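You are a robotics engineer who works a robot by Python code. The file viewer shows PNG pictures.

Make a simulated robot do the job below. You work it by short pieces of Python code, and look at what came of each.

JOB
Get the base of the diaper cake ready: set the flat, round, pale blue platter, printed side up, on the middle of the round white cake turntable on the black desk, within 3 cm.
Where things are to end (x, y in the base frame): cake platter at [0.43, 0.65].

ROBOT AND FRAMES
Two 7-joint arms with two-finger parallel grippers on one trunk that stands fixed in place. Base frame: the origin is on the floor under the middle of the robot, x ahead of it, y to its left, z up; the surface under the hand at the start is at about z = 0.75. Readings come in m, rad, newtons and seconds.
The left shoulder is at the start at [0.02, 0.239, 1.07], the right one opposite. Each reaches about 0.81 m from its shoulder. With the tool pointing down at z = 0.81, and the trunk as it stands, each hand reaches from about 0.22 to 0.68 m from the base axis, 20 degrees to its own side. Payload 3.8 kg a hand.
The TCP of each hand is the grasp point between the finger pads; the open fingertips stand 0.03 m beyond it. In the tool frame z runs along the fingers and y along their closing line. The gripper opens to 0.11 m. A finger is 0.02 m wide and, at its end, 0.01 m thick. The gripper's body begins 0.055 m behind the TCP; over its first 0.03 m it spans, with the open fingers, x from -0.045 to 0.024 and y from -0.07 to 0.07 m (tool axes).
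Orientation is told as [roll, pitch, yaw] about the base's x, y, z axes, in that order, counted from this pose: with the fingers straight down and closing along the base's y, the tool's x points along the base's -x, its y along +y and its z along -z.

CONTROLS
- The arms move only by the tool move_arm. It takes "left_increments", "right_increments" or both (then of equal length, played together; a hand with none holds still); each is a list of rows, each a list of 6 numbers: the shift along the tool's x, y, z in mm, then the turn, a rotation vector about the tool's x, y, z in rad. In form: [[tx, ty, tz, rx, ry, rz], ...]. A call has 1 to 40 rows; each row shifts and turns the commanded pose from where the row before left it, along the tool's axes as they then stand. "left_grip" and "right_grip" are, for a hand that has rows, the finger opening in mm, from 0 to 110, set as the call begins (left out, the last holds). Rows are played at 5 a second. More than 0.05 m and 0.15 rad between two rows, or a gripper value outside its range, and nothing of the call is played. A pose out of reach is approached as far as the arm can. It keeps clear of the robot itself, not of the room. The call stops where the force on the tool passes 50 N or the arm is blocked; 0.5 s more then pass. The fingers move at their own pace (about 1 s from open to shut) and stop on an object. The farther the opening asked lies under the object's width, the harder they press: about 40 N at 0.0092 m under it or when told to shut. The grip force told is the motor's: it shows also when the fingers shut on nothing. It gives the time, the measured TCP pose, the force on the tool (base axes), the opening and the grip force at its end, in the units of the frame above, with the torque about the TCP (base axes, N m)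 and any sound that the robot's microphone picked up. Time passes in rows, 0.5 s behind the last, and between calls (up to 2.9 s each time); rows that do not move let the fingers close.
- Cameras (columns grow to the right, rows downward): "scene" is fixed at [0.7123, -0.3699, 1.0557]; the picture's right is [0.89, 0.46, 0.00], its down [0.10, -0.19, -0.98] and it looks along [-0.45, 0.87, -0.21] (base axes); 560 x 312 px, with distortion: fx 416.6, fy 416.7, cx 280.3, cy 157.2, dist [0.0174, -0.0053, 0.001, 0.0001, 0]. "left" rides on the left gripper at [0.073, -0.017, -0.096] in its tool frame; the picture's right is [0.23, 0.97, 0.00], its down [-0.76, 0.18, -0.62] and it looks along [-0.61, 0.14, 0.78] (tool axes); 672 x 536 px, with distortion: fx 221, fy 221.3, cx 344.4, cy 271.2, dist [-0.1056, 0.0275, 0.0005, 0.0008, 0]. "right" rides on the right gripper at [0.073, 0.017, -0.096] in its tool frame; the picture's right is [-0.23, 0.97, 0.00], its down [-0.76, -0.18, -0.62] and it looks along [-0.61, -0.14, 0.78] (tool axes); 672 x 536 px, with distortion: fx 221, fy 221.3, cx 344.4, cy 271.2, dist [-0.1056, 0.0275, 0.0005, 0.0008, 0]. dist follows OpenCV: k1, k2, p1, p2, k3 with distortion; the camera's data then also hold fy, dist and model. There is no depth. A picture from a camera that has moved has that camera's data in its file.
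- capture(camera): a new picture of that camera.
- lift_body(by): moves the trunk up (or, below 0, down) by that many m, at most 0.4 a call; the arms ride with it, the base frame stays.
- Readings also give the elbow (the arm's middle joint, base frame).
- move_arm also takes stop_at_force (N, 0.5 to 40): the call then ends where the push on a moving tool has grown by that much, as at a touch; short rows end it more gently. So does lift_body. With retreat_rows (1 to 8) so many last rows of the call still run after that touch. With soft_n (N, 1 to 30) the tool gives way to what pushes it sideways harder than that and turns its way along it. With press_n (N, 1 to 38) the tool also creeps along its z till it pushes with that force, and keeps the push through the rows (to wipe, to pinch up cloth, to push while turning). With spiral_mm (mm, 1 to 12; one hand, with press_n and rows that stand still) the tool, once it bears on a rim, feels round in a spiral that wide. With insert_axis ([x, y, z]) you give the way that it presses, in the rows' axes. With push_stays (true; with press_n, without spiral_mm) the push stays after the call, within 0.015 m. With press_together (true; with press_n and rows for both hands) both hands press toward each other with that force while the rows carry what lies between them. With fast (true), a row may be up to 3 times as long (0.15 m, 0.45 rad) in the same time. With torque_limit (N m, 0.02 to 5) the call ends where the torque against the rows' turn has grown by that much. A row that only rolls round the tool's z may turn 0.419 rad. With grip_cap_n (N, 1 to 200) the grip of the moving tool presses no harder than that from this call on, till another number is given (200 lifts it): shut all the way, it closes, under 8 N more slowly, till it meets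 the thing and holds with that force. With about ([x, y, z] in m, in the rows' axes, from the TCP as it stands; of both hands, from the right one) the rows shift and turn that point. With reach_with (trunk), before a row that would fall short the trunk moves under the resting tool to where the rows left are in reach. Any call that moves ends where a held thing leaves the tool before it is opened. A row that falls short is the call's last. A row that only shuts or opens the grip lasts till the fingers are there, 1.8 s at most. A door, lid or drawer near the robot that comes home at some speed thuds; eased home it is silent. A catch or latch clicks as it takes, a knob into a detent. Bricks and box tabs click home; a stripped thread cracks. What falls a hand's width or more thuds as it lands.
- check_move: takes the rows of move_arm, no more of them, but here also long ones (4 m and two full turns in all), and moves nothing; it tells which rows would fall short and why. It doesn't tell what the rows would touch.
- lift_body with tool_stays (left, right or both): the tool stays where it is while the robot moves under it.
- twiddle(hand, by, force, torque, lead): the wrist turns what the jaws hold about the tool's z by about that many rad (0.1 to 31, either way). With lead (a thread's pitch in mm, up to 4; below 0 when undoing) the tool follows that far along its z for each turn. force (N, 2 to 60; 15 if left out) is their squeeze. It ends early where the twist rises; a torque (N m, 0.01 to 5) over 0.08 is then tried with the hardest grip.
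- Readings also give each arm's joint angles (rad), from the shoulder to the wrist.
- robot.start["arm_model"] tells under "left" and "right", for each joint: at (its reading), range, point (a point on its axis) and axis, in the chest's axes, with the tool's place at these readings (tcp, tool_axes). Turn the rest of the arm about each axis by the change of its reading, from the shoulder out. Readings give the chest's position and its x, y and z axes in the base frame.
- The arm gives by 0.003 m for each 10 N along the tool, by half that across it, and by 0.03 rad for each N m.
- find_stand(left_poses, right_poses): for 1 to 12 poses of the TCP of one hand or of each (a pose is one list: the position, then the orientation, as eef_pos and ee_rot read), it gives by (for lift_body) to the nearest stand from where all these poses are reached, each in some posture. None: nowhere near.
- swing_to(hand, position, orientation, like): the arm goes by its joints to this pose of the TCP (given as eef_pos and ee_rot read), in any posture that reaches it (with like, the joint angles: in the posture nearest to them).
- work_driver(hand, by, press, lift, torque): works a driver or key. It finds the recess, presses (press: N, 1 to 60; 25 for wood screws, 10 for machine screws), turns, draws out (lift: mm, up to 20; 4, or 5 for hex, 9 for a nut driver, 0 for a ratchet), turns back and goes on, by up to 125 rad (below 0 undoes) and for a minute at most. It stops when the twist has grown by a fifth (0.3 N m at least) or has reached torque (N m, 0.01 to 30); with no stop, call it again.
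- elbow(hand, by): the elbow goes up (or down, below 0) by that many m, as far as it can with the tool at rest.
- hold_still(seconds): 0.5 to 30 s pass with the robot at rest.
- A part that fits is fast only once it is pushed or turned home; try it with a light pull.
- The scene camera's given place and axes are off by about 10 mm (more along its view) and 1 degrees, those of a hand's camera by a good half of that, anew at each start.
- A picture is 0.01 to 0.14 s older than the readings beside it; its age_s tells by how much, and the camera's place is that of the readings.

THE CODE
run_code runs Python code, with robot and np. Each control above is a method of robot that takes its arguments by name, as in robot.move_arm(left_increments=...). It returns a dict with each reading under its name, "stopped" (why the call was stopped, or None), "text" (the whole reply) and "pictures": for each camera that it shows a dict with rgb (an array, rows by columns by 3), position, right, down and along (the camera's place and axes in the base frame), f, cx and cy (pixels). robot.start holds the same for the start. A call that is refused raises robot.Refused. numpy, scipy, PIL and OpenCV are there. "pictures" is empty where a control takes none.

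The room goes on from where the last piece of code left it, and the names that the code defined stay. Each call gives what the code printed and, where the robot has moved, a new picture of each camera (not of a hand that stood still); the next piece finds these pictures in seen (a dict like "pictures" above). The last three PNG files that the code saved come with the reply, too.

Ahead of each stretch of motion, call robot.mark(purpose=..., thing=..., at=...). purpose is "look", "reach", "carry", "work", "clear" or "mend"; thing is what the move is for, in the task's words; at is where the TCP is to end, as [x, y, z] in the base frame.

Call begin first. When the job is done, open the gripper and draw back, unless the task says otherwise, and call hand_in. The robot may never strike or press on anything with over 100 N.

Request:
begin()

```text
The code runs in /workdir/runs/start0.
t: 0.0
left_eef_pos: [0.308, 0.3387, 1.0234]
left_ee_rot: [0.001, 0.0, 0.0]
left_ft_force: [0.3, 0.5, 0.8]
left_moment: [-0.03, 0.0, -0.01]
left_finger_gap: 0.11
left_grasp_force: 0.0
left_joint angles: [1.503, 1.288, -0.972, 2.19, 1.885, -2.011, 0.967]
left_elbow: [0.1345, 0.5397, 1.078]
right_eef_pos: [0.421, 0.0271, 1.0557]
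right_ee_rot: [0.0, 0.0, 0.001]
right_ft_force: [-0.8, -0.8, 0.7]
right_moment: [0.01, -0.01, 0.0]
right_finger_gap: 0.1101
right_grasp_force: 0.0
right_joint angles: [1.752, 0.089, -1.251, 1.405, -1.438, 1.927, -1.772]
right_elbow: [0.3328, -0.2367, 1.1393]
trunk travel left (down, up): [-0.167, 0.403]
chest position: [-0.0, -0.0008, 1.0706]
chest axes: [[1.0, 0.0, 0.0], [0.0, 1.0, 0.0], [0.0, 0.0, 1.0]]
at 0 s; pictures: scene, right, left
```

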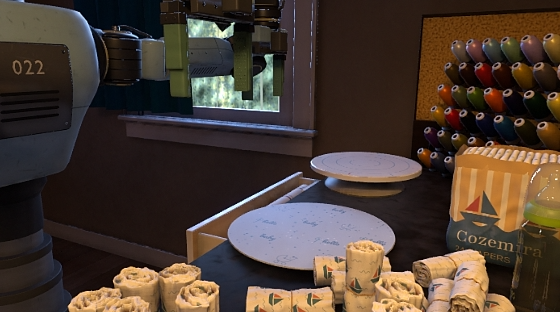

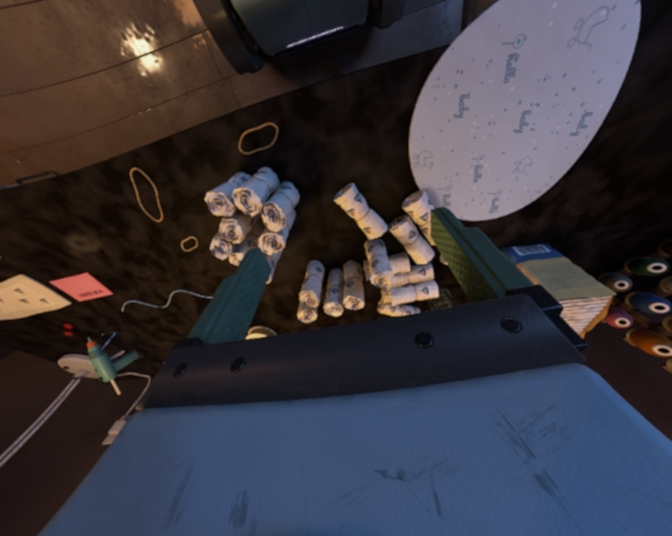

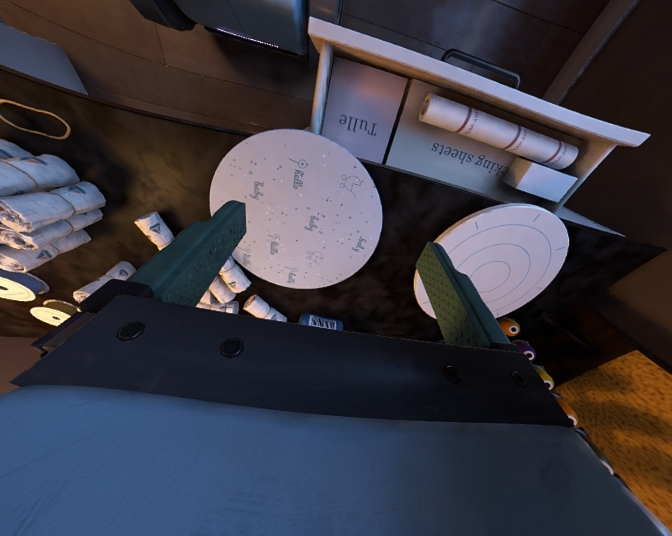

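```python
import cv2, json
from PIL import Image
S=robot.start
print(S.keys())
for k,p in S['pictures'].items():
    print(k,{a:b for a,b in p.items() if a!='rgb'})
    im=Image.fromarray(p['rgb']); im=im.resize((im.width*3,im.height*3) if k=='scene' else (im.width*2,im.height*2),Image.LANCZOS); 
    a=np.array(im).astype(float)/255
    Image.fromarray((a**0.6*255).astype(np.uint8)).save(k+'0.png')
print(S['arm_model'])
```

```text
dict_keys(['stopped', 'text', 't', 'left_eef_pos', 'left_ee_rot', 'left_ft_force', 'left_moment', 'left_finger_gap', 'left_grasp_force', 'left_joint angles', 'left_elbow', 'right_eef_pos', 'right_ee_rot', 'right_ft_force', 'right_moment', 'right_finger_gap', 'right_grasp_force', 'right_joint angles', 'right_elbow', 'trunk travel left (down, up)', 'chest position', 'chest axes', 'pictures', 'arm_model'])
scene {'position': array([ 0.7123, -0.3699,  1.0557]), 'right': array([0.8858, 0.4641, 0.    ]), 'down': array([ 0.0985, -0.1879, -0.9772]), 'along': array([-0.4535,  0.8656, -0.2121]), 'f': 416.6, 'cx': 280.3, 'cy': 157.2, 'fy': 416.7, 'dist': array([ 0.0174, -0.0053,  0.001 ,  0.0001,  0.    ]), 'model': 'radial', 'age_s': 0.081}
right {'position': array([0.3471, 0.0437, 1.1512]), 'right': array([ 0.2259,  0.9742, -0.002 ]), 'down': array([ 0.7623, -0.1755,  0.6229]), 'along': array([ 0.6065, -0.1422, -0.7823]), 'f': 221.0, 'cx': 344.4, 'cy': 271.2, 'fy': 221.3, 'dist': array([-0.1056,  0.0275,  0.0005,  0.0008,  0.    ]), 'model': 'radial', 'age_s': 0.083}
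left {'position': array([0.235 , 0.3211, 1.1191]), 'right': array([-0.2279,  0.9737,  0.0015]), 'down': array([0.7618, 0.1774, 0.623 ]), 'along': array([ 0.6063,  0.1431, -0.7822]), 'f': 221.0, 'cx': 344.4, 'cy': 271.2, 'fy': 221.3, 'dist': array([-0.1056,  0.0275,  0.0005,  0.0008,  0.    ]), 'model': 'radial', 'age_s': 0.09}
{'left': {'at': [1.50325, 1.28875, -0.9718, 2.19056, 1.88583, -2.0101, 0.96744], 'range': [[-1.15192, 2.96706], [-0.40143, 2.56563], [-2.56563, 2.56563], [0.03491, 2.51327], [-2.86234, 2.86234], [-2.00713, 2.00713], [-3.00197, 3.00197]], 'point': [[0.02, 0.1698, 0.0], [0.02, 0.2388, 0.0], [0.0469, 0.3317, -0.0018], [0.1341, 0.5417, 0.009], [0.2039, 0.4899, 0.0578], [0.3079, 0.3391, 0.1438], [0.3079, 0.3391, 0.0888]], 'axis': [[0.0, -1.0, 0.0], [0.0675, 0.0, 0.9977], [-0.2777, -0.9605, 0.0188], [0.4846, -0.1569, -0.8606], [-0.5139, 0.7451, -0.4252], [-0.8232, -0.5678, 0.0], [0.0, 0.0, 1.0]], 'slides': [False, False, False, False, False, False, False], 'tcp': [0.3079, 0.3391, -0.0462], 'tool_axes': [[-1.0, -0.0005, 0.0], [-0.0005, 1.0, 0.0], [0.0, 0.0, -1.0]]}, 'right': {'at': [1.75249, 0.08814, -1.2521, 1.40464, -1.43815, 1.92702, -1.77203], 'range': [[-1.15192, 2.96706], [-0.40143, 2.56563], [-2.56563, 2.56563], [0.03491, 2.51327], [-2.86234, 2.86234], [-2.00713, 2.00713], [-3.00197, 3.00197]], 'point': [[0.02, -0.1698, 0.0], [0.02, -0.2388, 0.0], [0.1148, -0.2473, 0.0174], [0.3366, -0.2392, 0.0676], [0.3829, -0.1589, 0.1044], [0.4208, 0.0269, 0.175], [0.4208, 0.0269, 0.12]], 'axis': [[0.0, -1.0, 0.0], [0.1806, 0.0, -0.9836], [0.9797, -0.088, 0.1799], [-0.1986, -0.3122, 0.929], [0.1873, 0.9184, 0.3486], [-0.9798, 0.1999, 0.0], [0.0, -0.0001, -1.0]], 'slides': [False, False, False, False, False, False, False], 'tcp': [0.4208, 0.0269, -0.015], 'tool_axes':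 [[-1.0, -0.0001, 0.0], [-0.0001, 1.0, -0.0001], [0.0, -0.0001, -1.0]]}}
at 0 s; pictures: scene0.png, right0.png, left0.png
```

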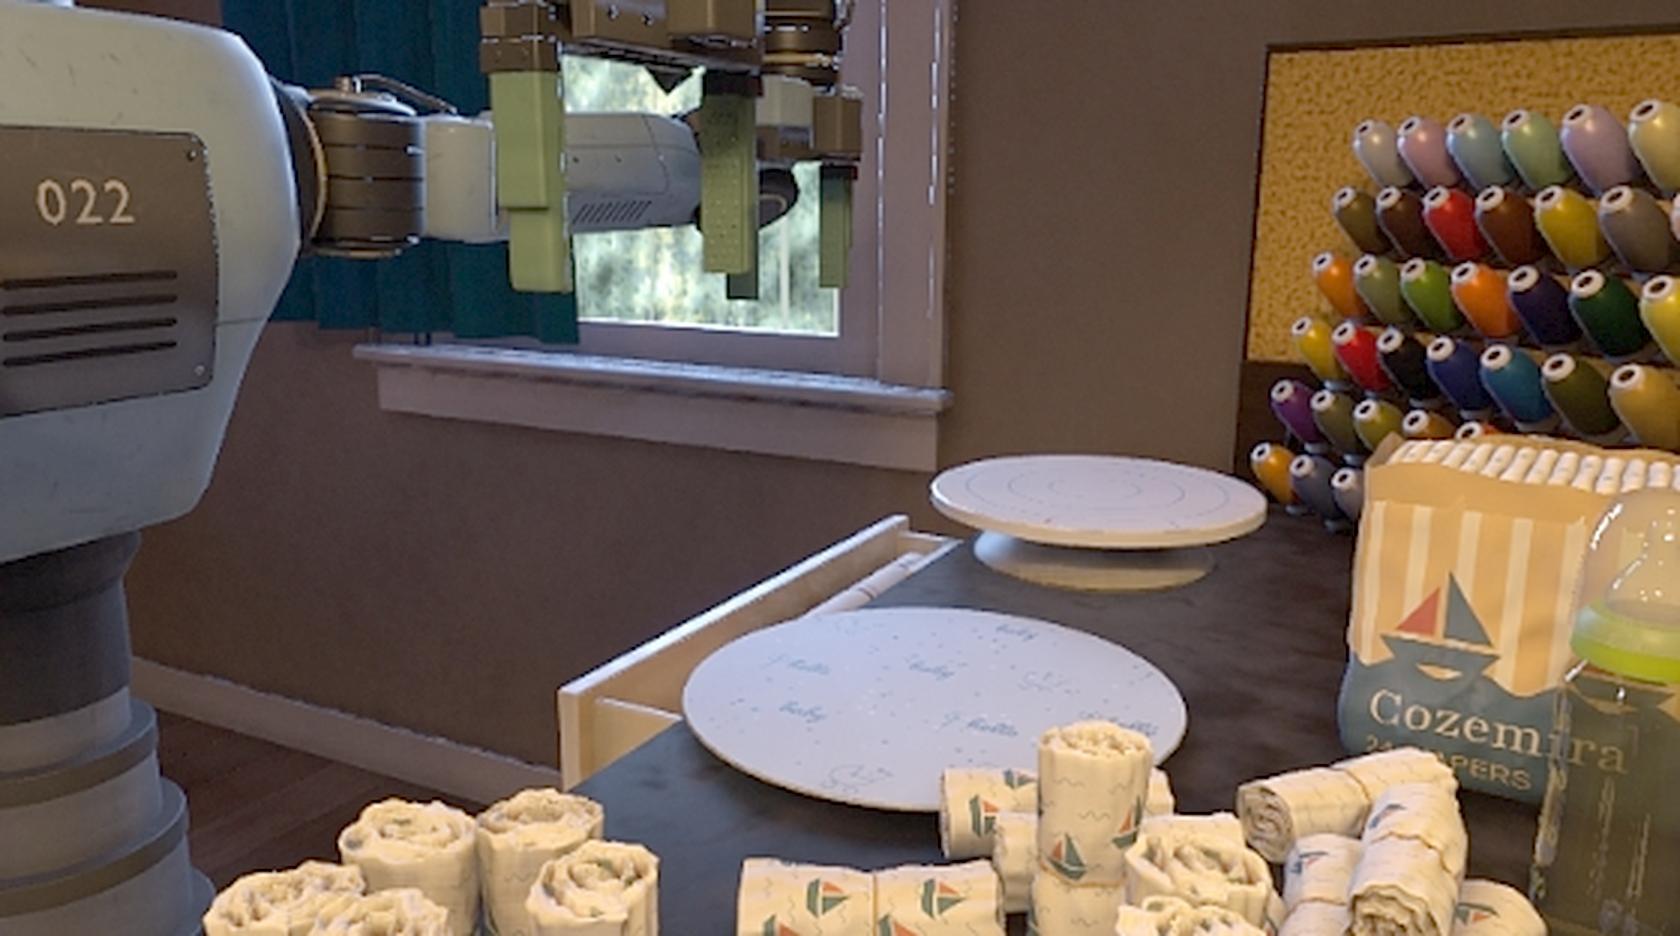

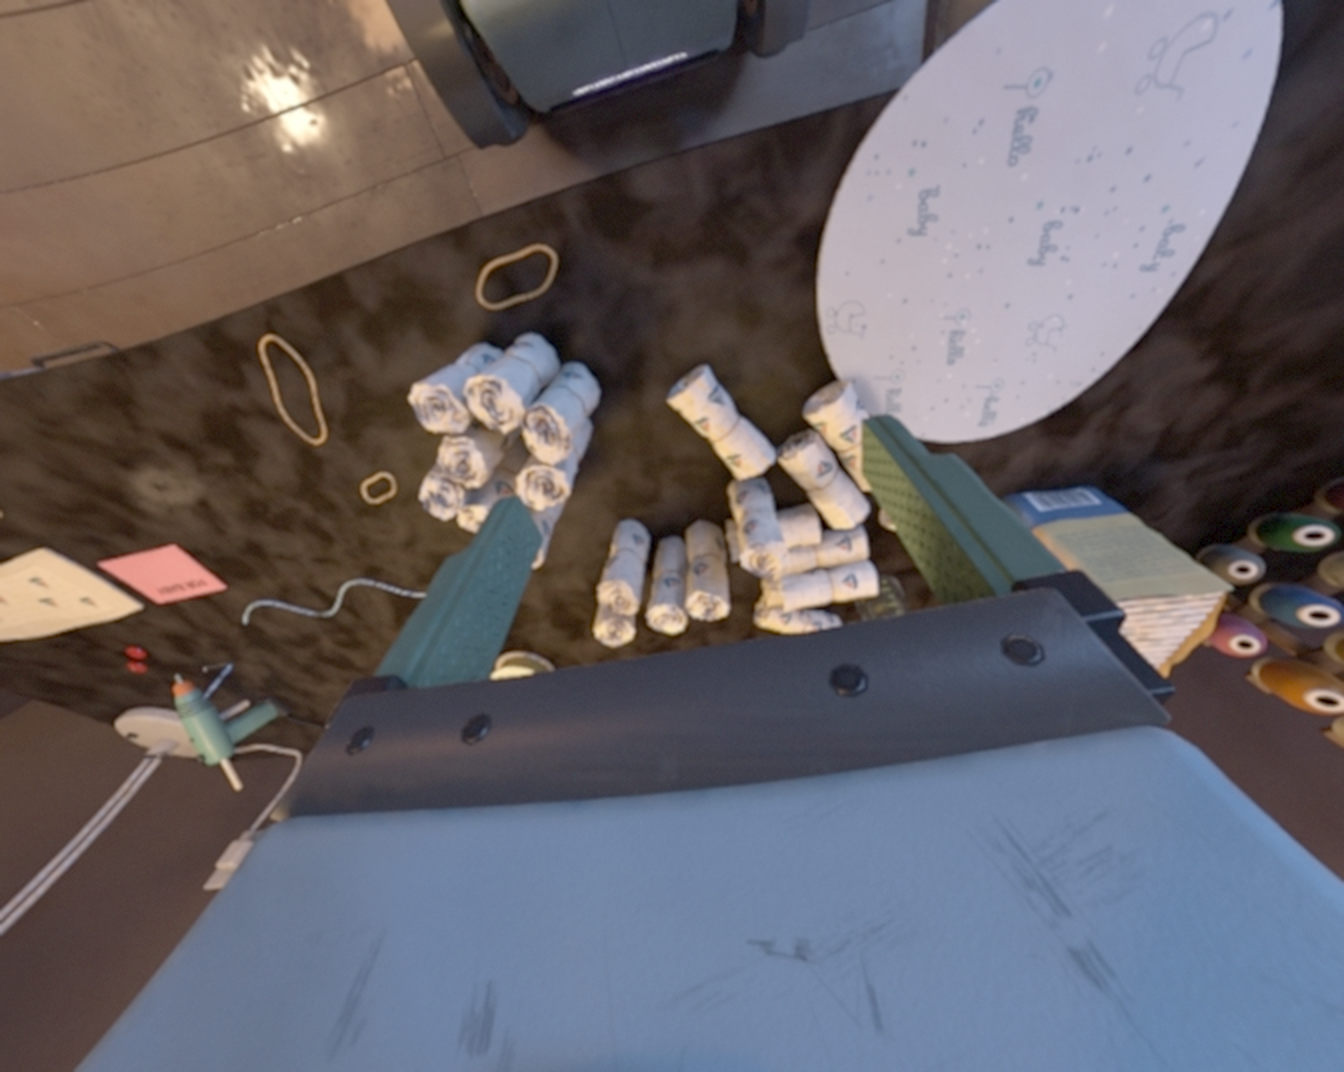

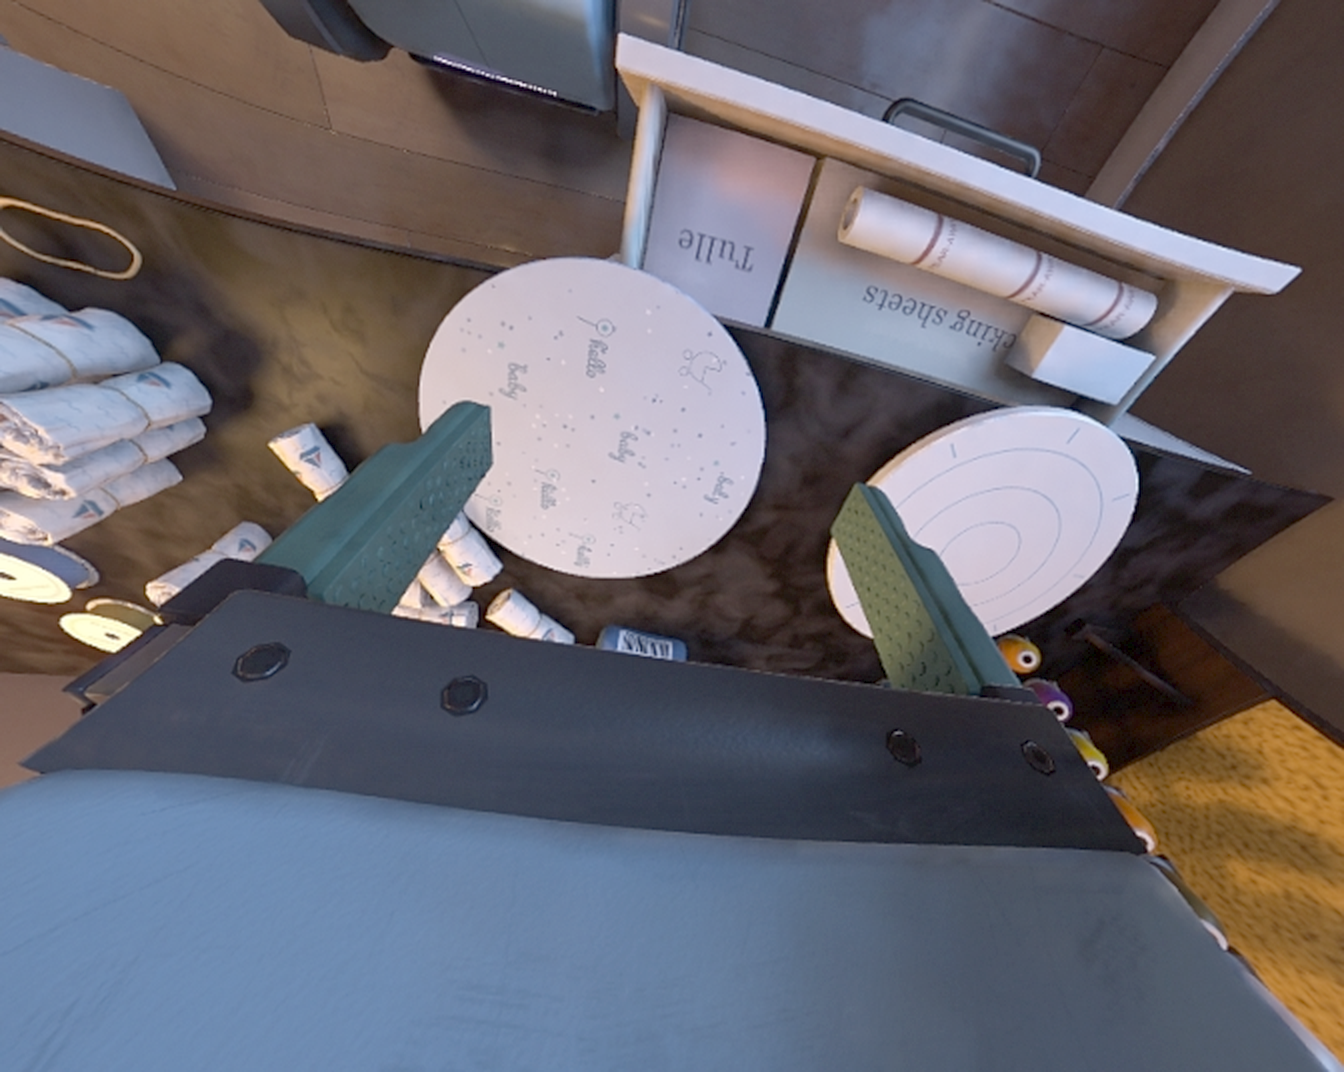

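```python
from scipy.spatial.transform import Rotation as Rot
from scipy.optimize import least_squares
def Kd(p): return np.array([[p['f'],0,p['cx']],[0,p['fy'],p['cy']],[0,0,1.]]), np.array(p['dist'],float)
def Rc(p): return np.array([p['right'],p['down'],p['along']])
def rays(p,uv):
    K,d=Kd(p); uv=np.array(uv,float).reshape(-1,1,2)
    n=cv2.undistortPointsIter(uv,K,d,None,None,(3,100,1e-9)).reshape(-1,2)
    r=np.c_[n,np.ones(len(n))]@Rc(p)
    return r/np.linalg.norm(r,axis=1)[:,None]
def onz(p,uv,z):
    r=rays(p,uv); o=np.array(p['position']); return o+r*((z-o[2])/r[:,2])[:,None]
def proj(p,P):
    K,d=Kd(p); c=(np.array(P,float).reshape(-1,3)-p['position'])@Rc(p).T
    x=c[:,0]/c[:,2]; y=c[:,1]/c[:,2]; r2=x*x+y*y
    k=1+d[0]*r2+d[1]*r2**2+d[4]*r2**3
    u=x*k+2*d[2]*x*y+d[3]*(r2+2*x*x); v=y*k+d[2]*(r2+2*y*y)+2*d[3]*x*y
    uv=np.c_[u*K[0,0]+K[0,2],v*K[1,1]+K[1,2]]; uv[c[:,2]<0.01]=-1e4
    return uv
def top(p,z,xr=(0.0,0.8),yr=(-0.2,1.0),res=0.001,g=0.6,grid=True):
    xs=np.arange(xr[1],xr[0],-res); ys=np.arange(yr[1],yr[0],-res)
    X,Y=np.meshgrid(xs,ys,indexing='ij')
    uv=proj(p,np.c_[X.ravel(),Y.ravel(),np.full(X.size,z)]).astype(np.float32)
    im=cv2.remap(p['rgb'],uv[:,0].reshape(X.shape),uv[:,1].reshape(X.shape),cv2.INTER_CUBIC)
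    im=((im/255.)**g*255).astype(np.uint8).copy()
    if grid:
      for x in np.arange(np.ceil(xr[0]*10)/10,xr[1],0.1):
        r=int(round((xr[1]-x)/res)); cv2.line(im,(0,r),(im.shape[1],r),(0,255,0),1); cv2.putText(im,'%.1f'%x,(2,r-2),0,0.45,(255,255,0),1)
      for y in np.arange(np.ceil(yr[0]*10)/10,yr[1],0.1):
        c=int(round((yr[1]-y)/res)); cv2.line(im,(c,0),(c,im.shape[0]),(0,255,0),1); cv2.putText(im,'%.1f'%y,(c+2,12),0,0.45,(255,255,0),1)
    return im
P0=S['pictures']
for k in P0: Image.fromarray(top(P0[k],0.75)).save('top_'+k+'.png')
```

```text
at 0 s; pictures: top_scene.png, top_right.png, top_left.png
```

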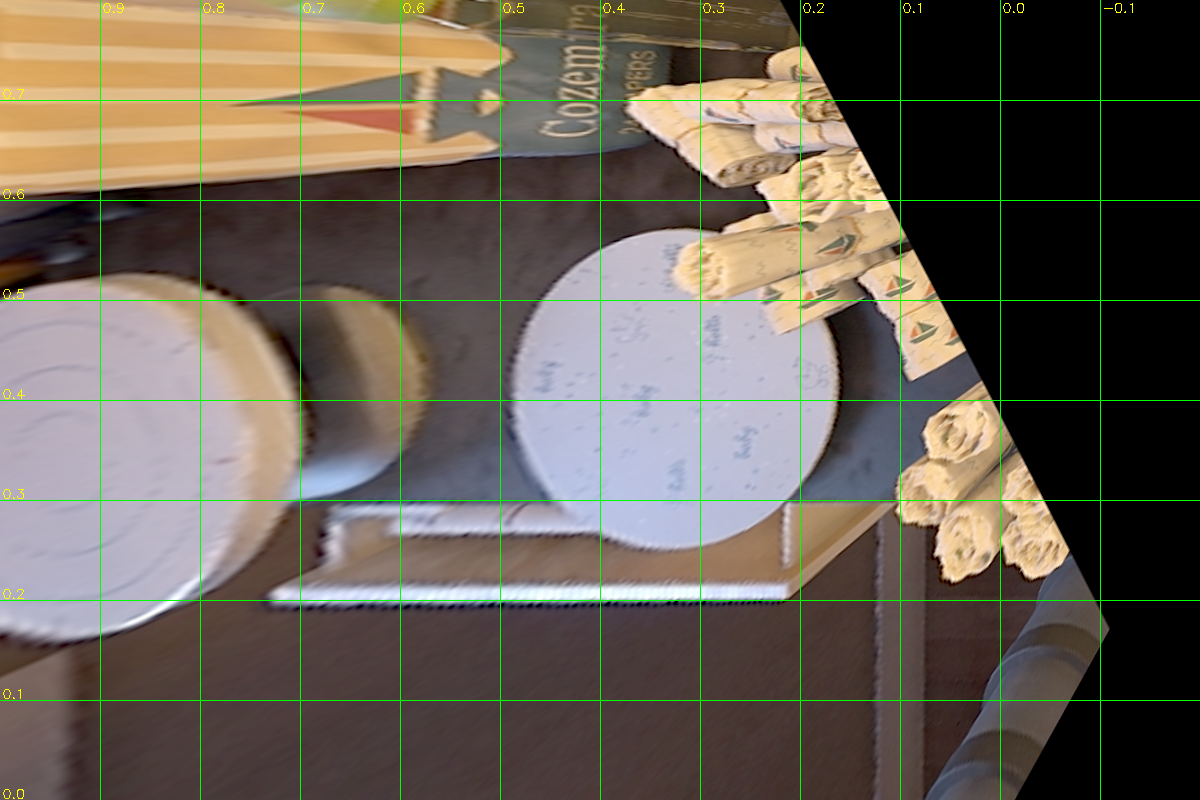

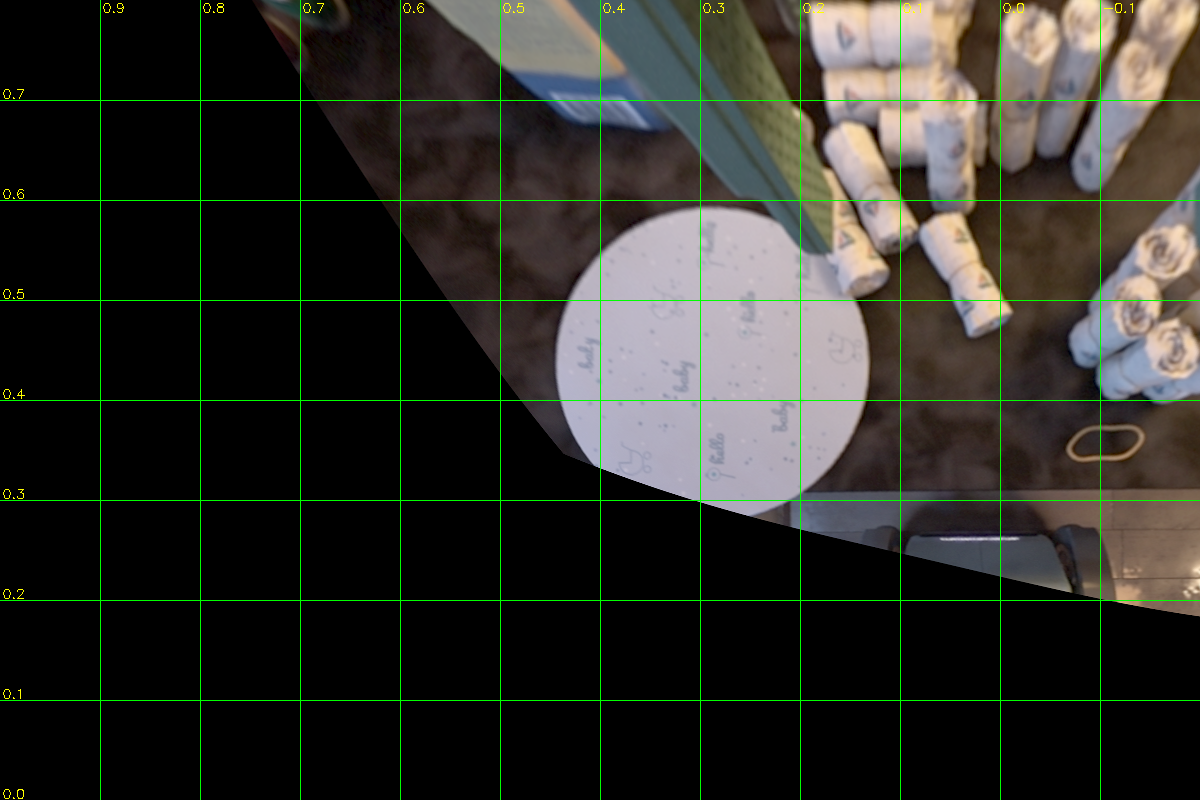

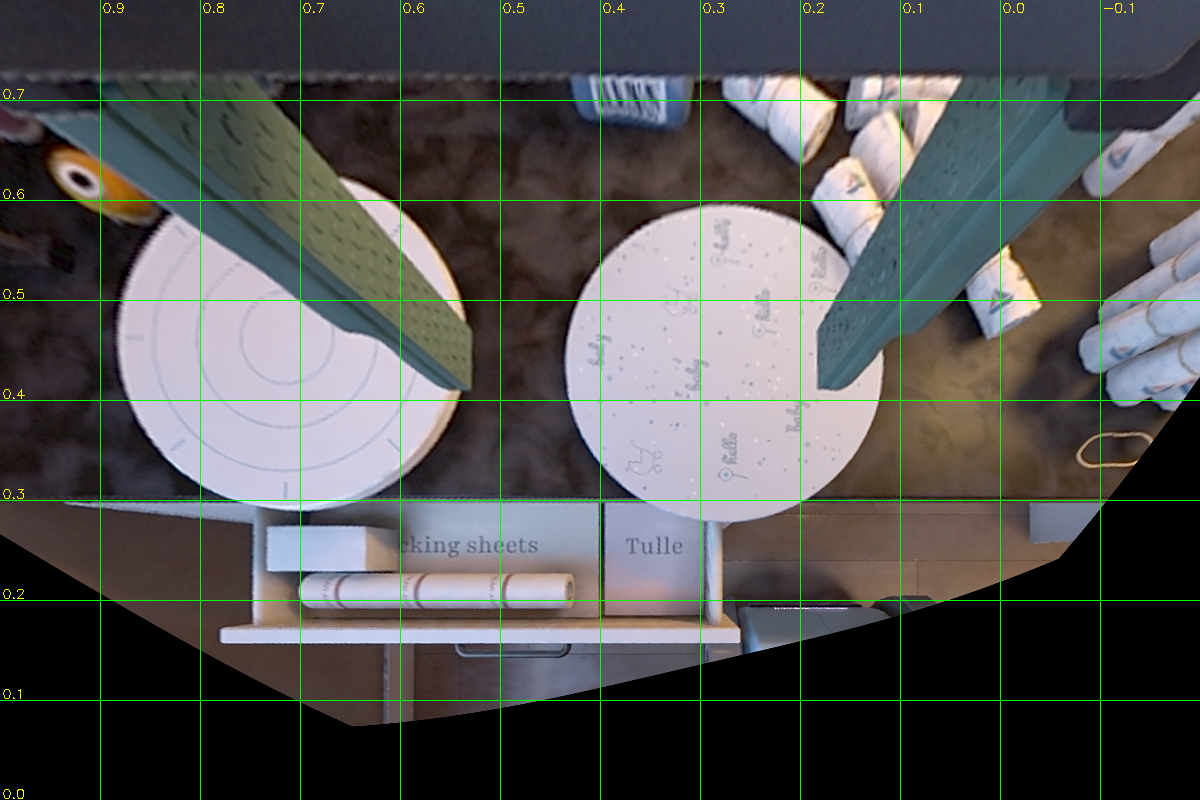

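```python
def cap(cam,n=6):
    ims=[]
    for i in range(n):
        r=robot.capture(camera=cam); p=r['pictures'][cam]; ims.append(p['rgb'].astype(float))
    p=dict(p); p['rgb']=np.mean(ims,0).round().astype(np.uint8); return p
def zoom(p,box,s,name,g=0.6,step=10,pts=None):
    x0,y0,x1,y1=box
    M=np.array([[s,0,-x0*s],[0,s,-y0*s]],float)
    im=cv2.warpAffine(p['rgb'],M,(int((x1-x0)*s),int((y1-y0)*s)),flags=cv2.INTER_CUBIC)
    im=((im/255.)**g*255).astype(np.uint8).copy()
    for u in range((x0//step+1)*step,x1,step):
        c=int((u-x0)*s); cv2.line(im,(c,0),(c,8),(0,255,0),1); cv2.putText(im,str(u),(c-12,20),0,0.4,(0,255,0),1)
    for v in range((y0//step+1)*step,y1,step):
        c=int((v-y0)*s); cv2.line(im,(0,c),(8,c),(0,255,0),1); cv2.putText(im,str(v),(10,c+4),0,0.4,(0,255,0),1)
    if pts is not None:
        for u,v in pts: cv2.circle(im,(int(round((u-x0)*s)),int(round((v-y0)*s))),1,(255,0,0),-1)
    Image.fromarray(im).save(name)
A={k:cap(k) for k in ['scene','left','right']}
zoom(A['scene'],(170,140,430,290),6,'z1.png')
zoom(A['left'],(195,0,415,200),6,'z2.png')
zoom(A['left'],(400,60,672,330),5,'z3.png')
```

```text
at 0 s; pictures: z1.png, z2.png, z3.png
```

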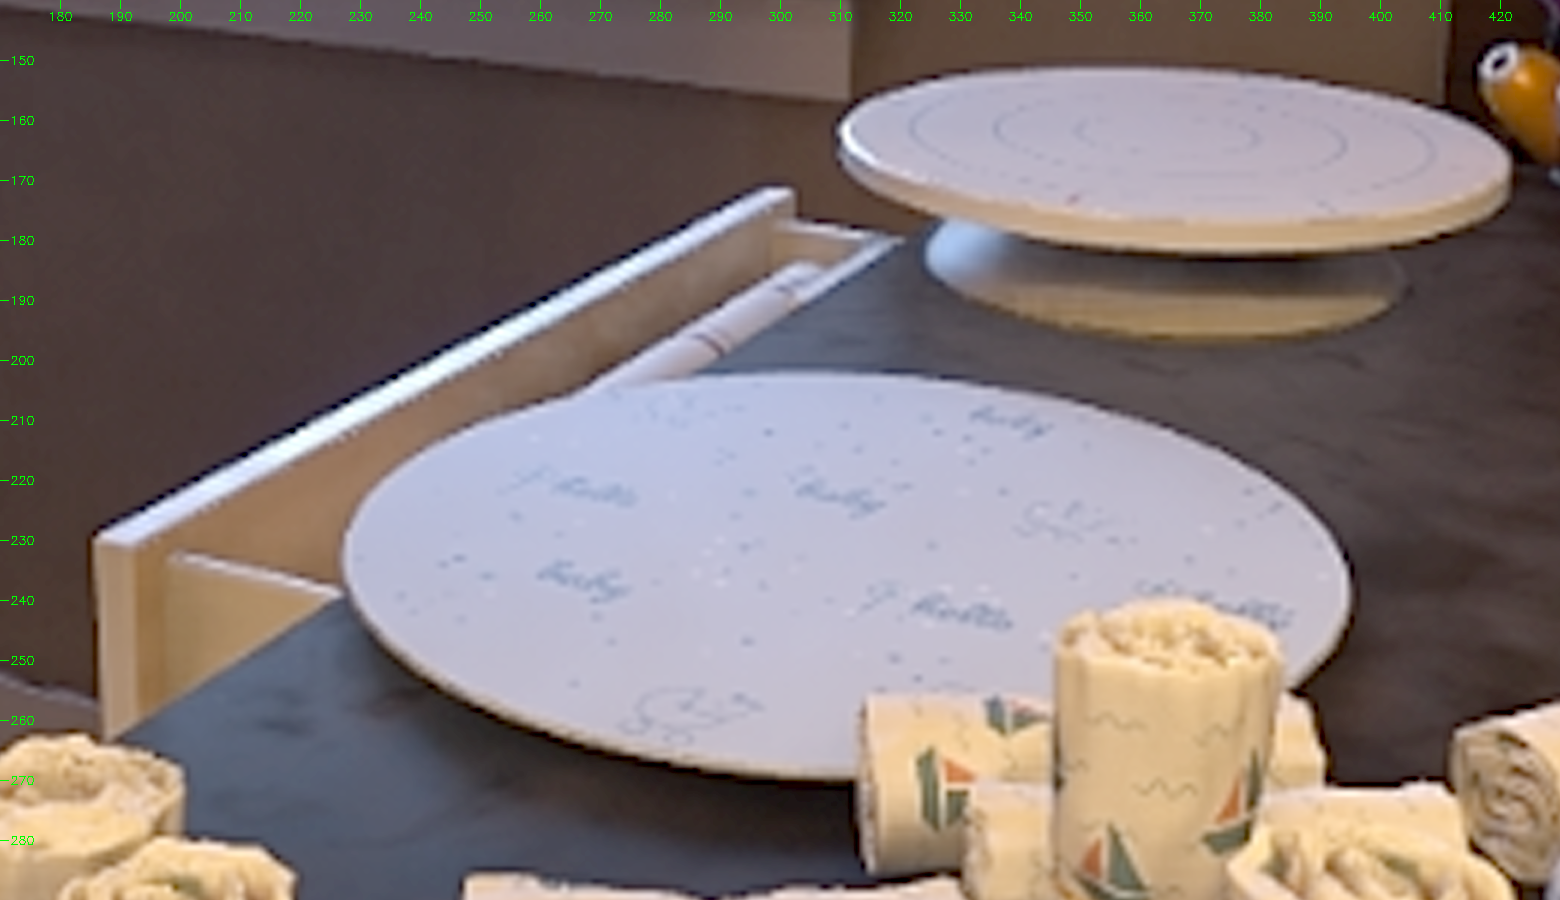

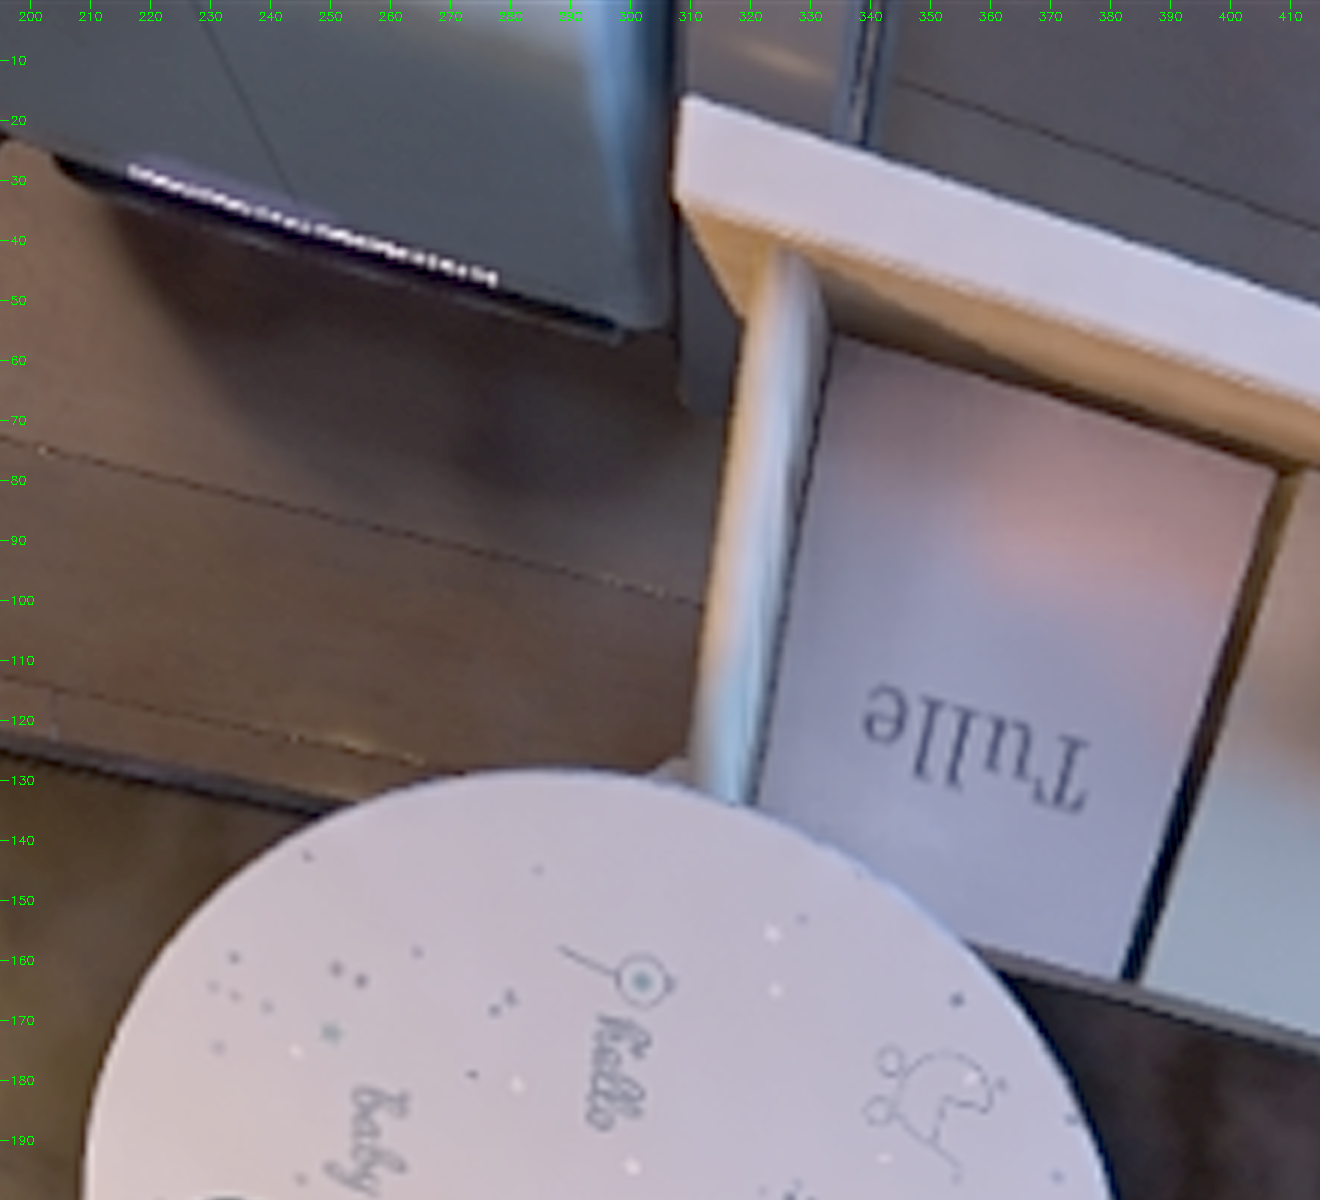

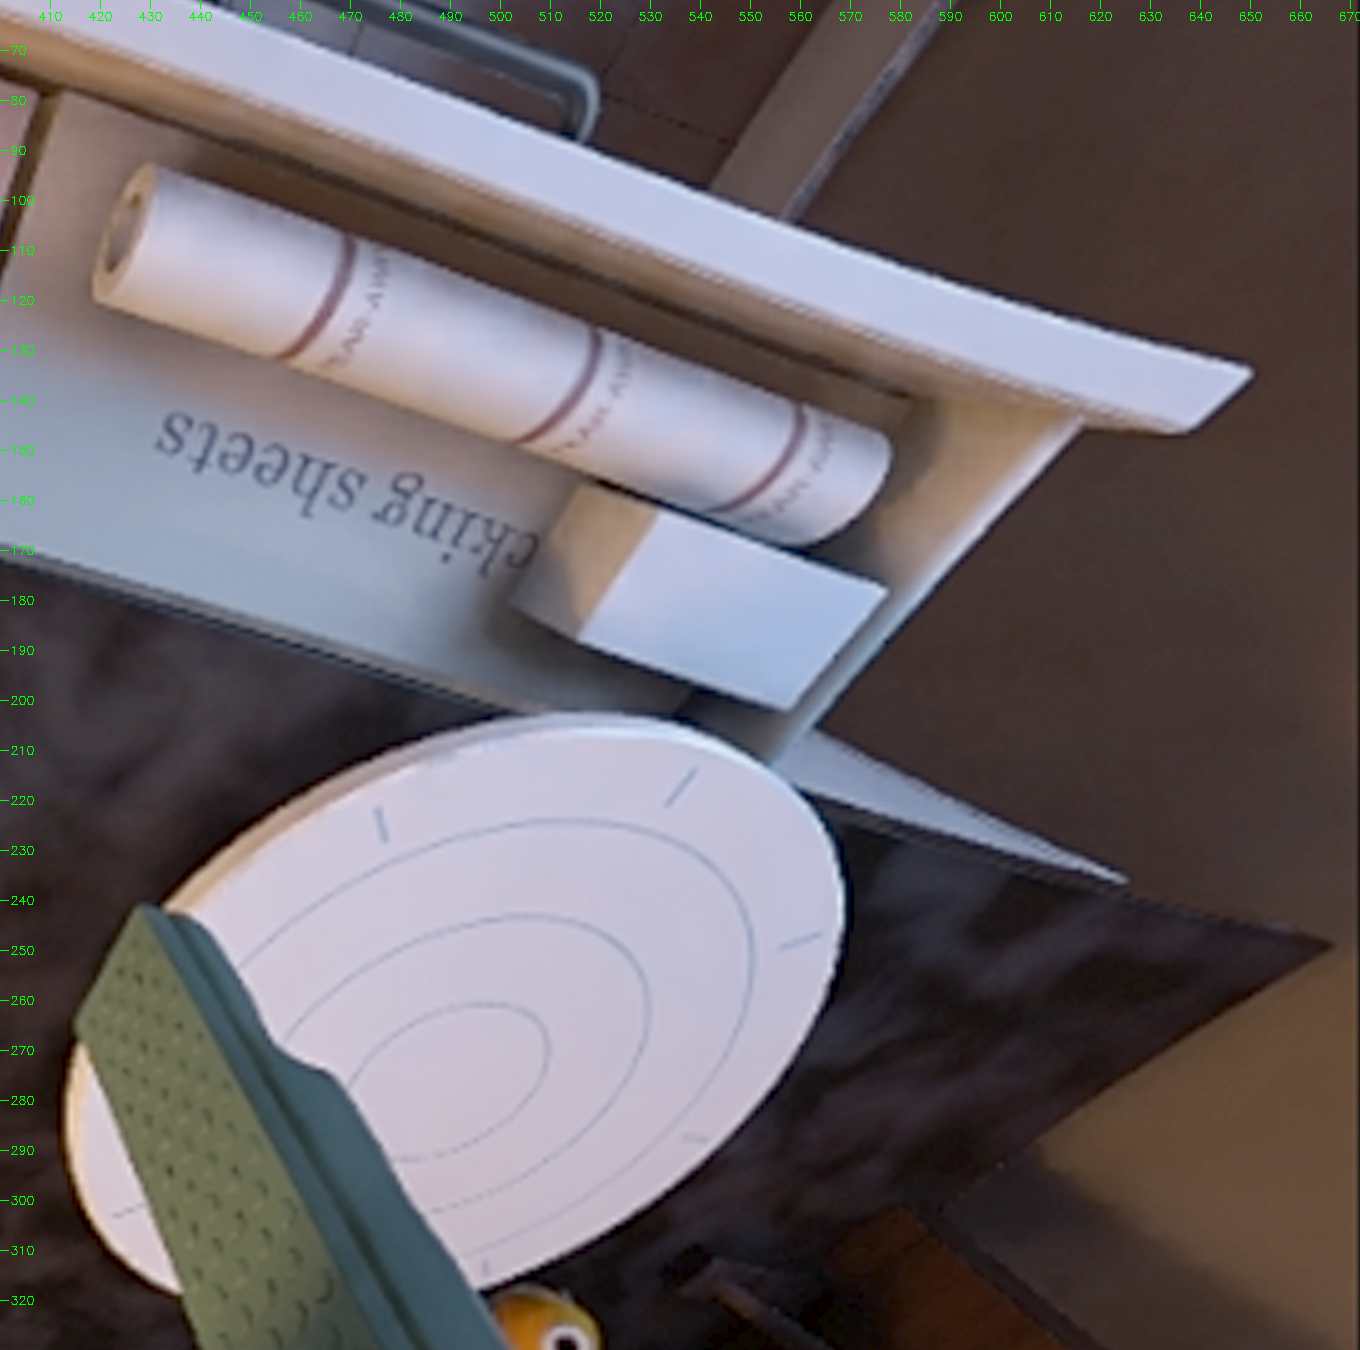

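```python
zoom(A['right'],(390,0,660,240),5,'z1.png')
zoom(A['left'],(195,115,400,335),6,'z2.png')
zoom(A['scene'],(215,195,405,290),8,'z3.png',g=0.5)
```

```text
at 0 s; pictures: z1.png, z2.png, z3.png
```

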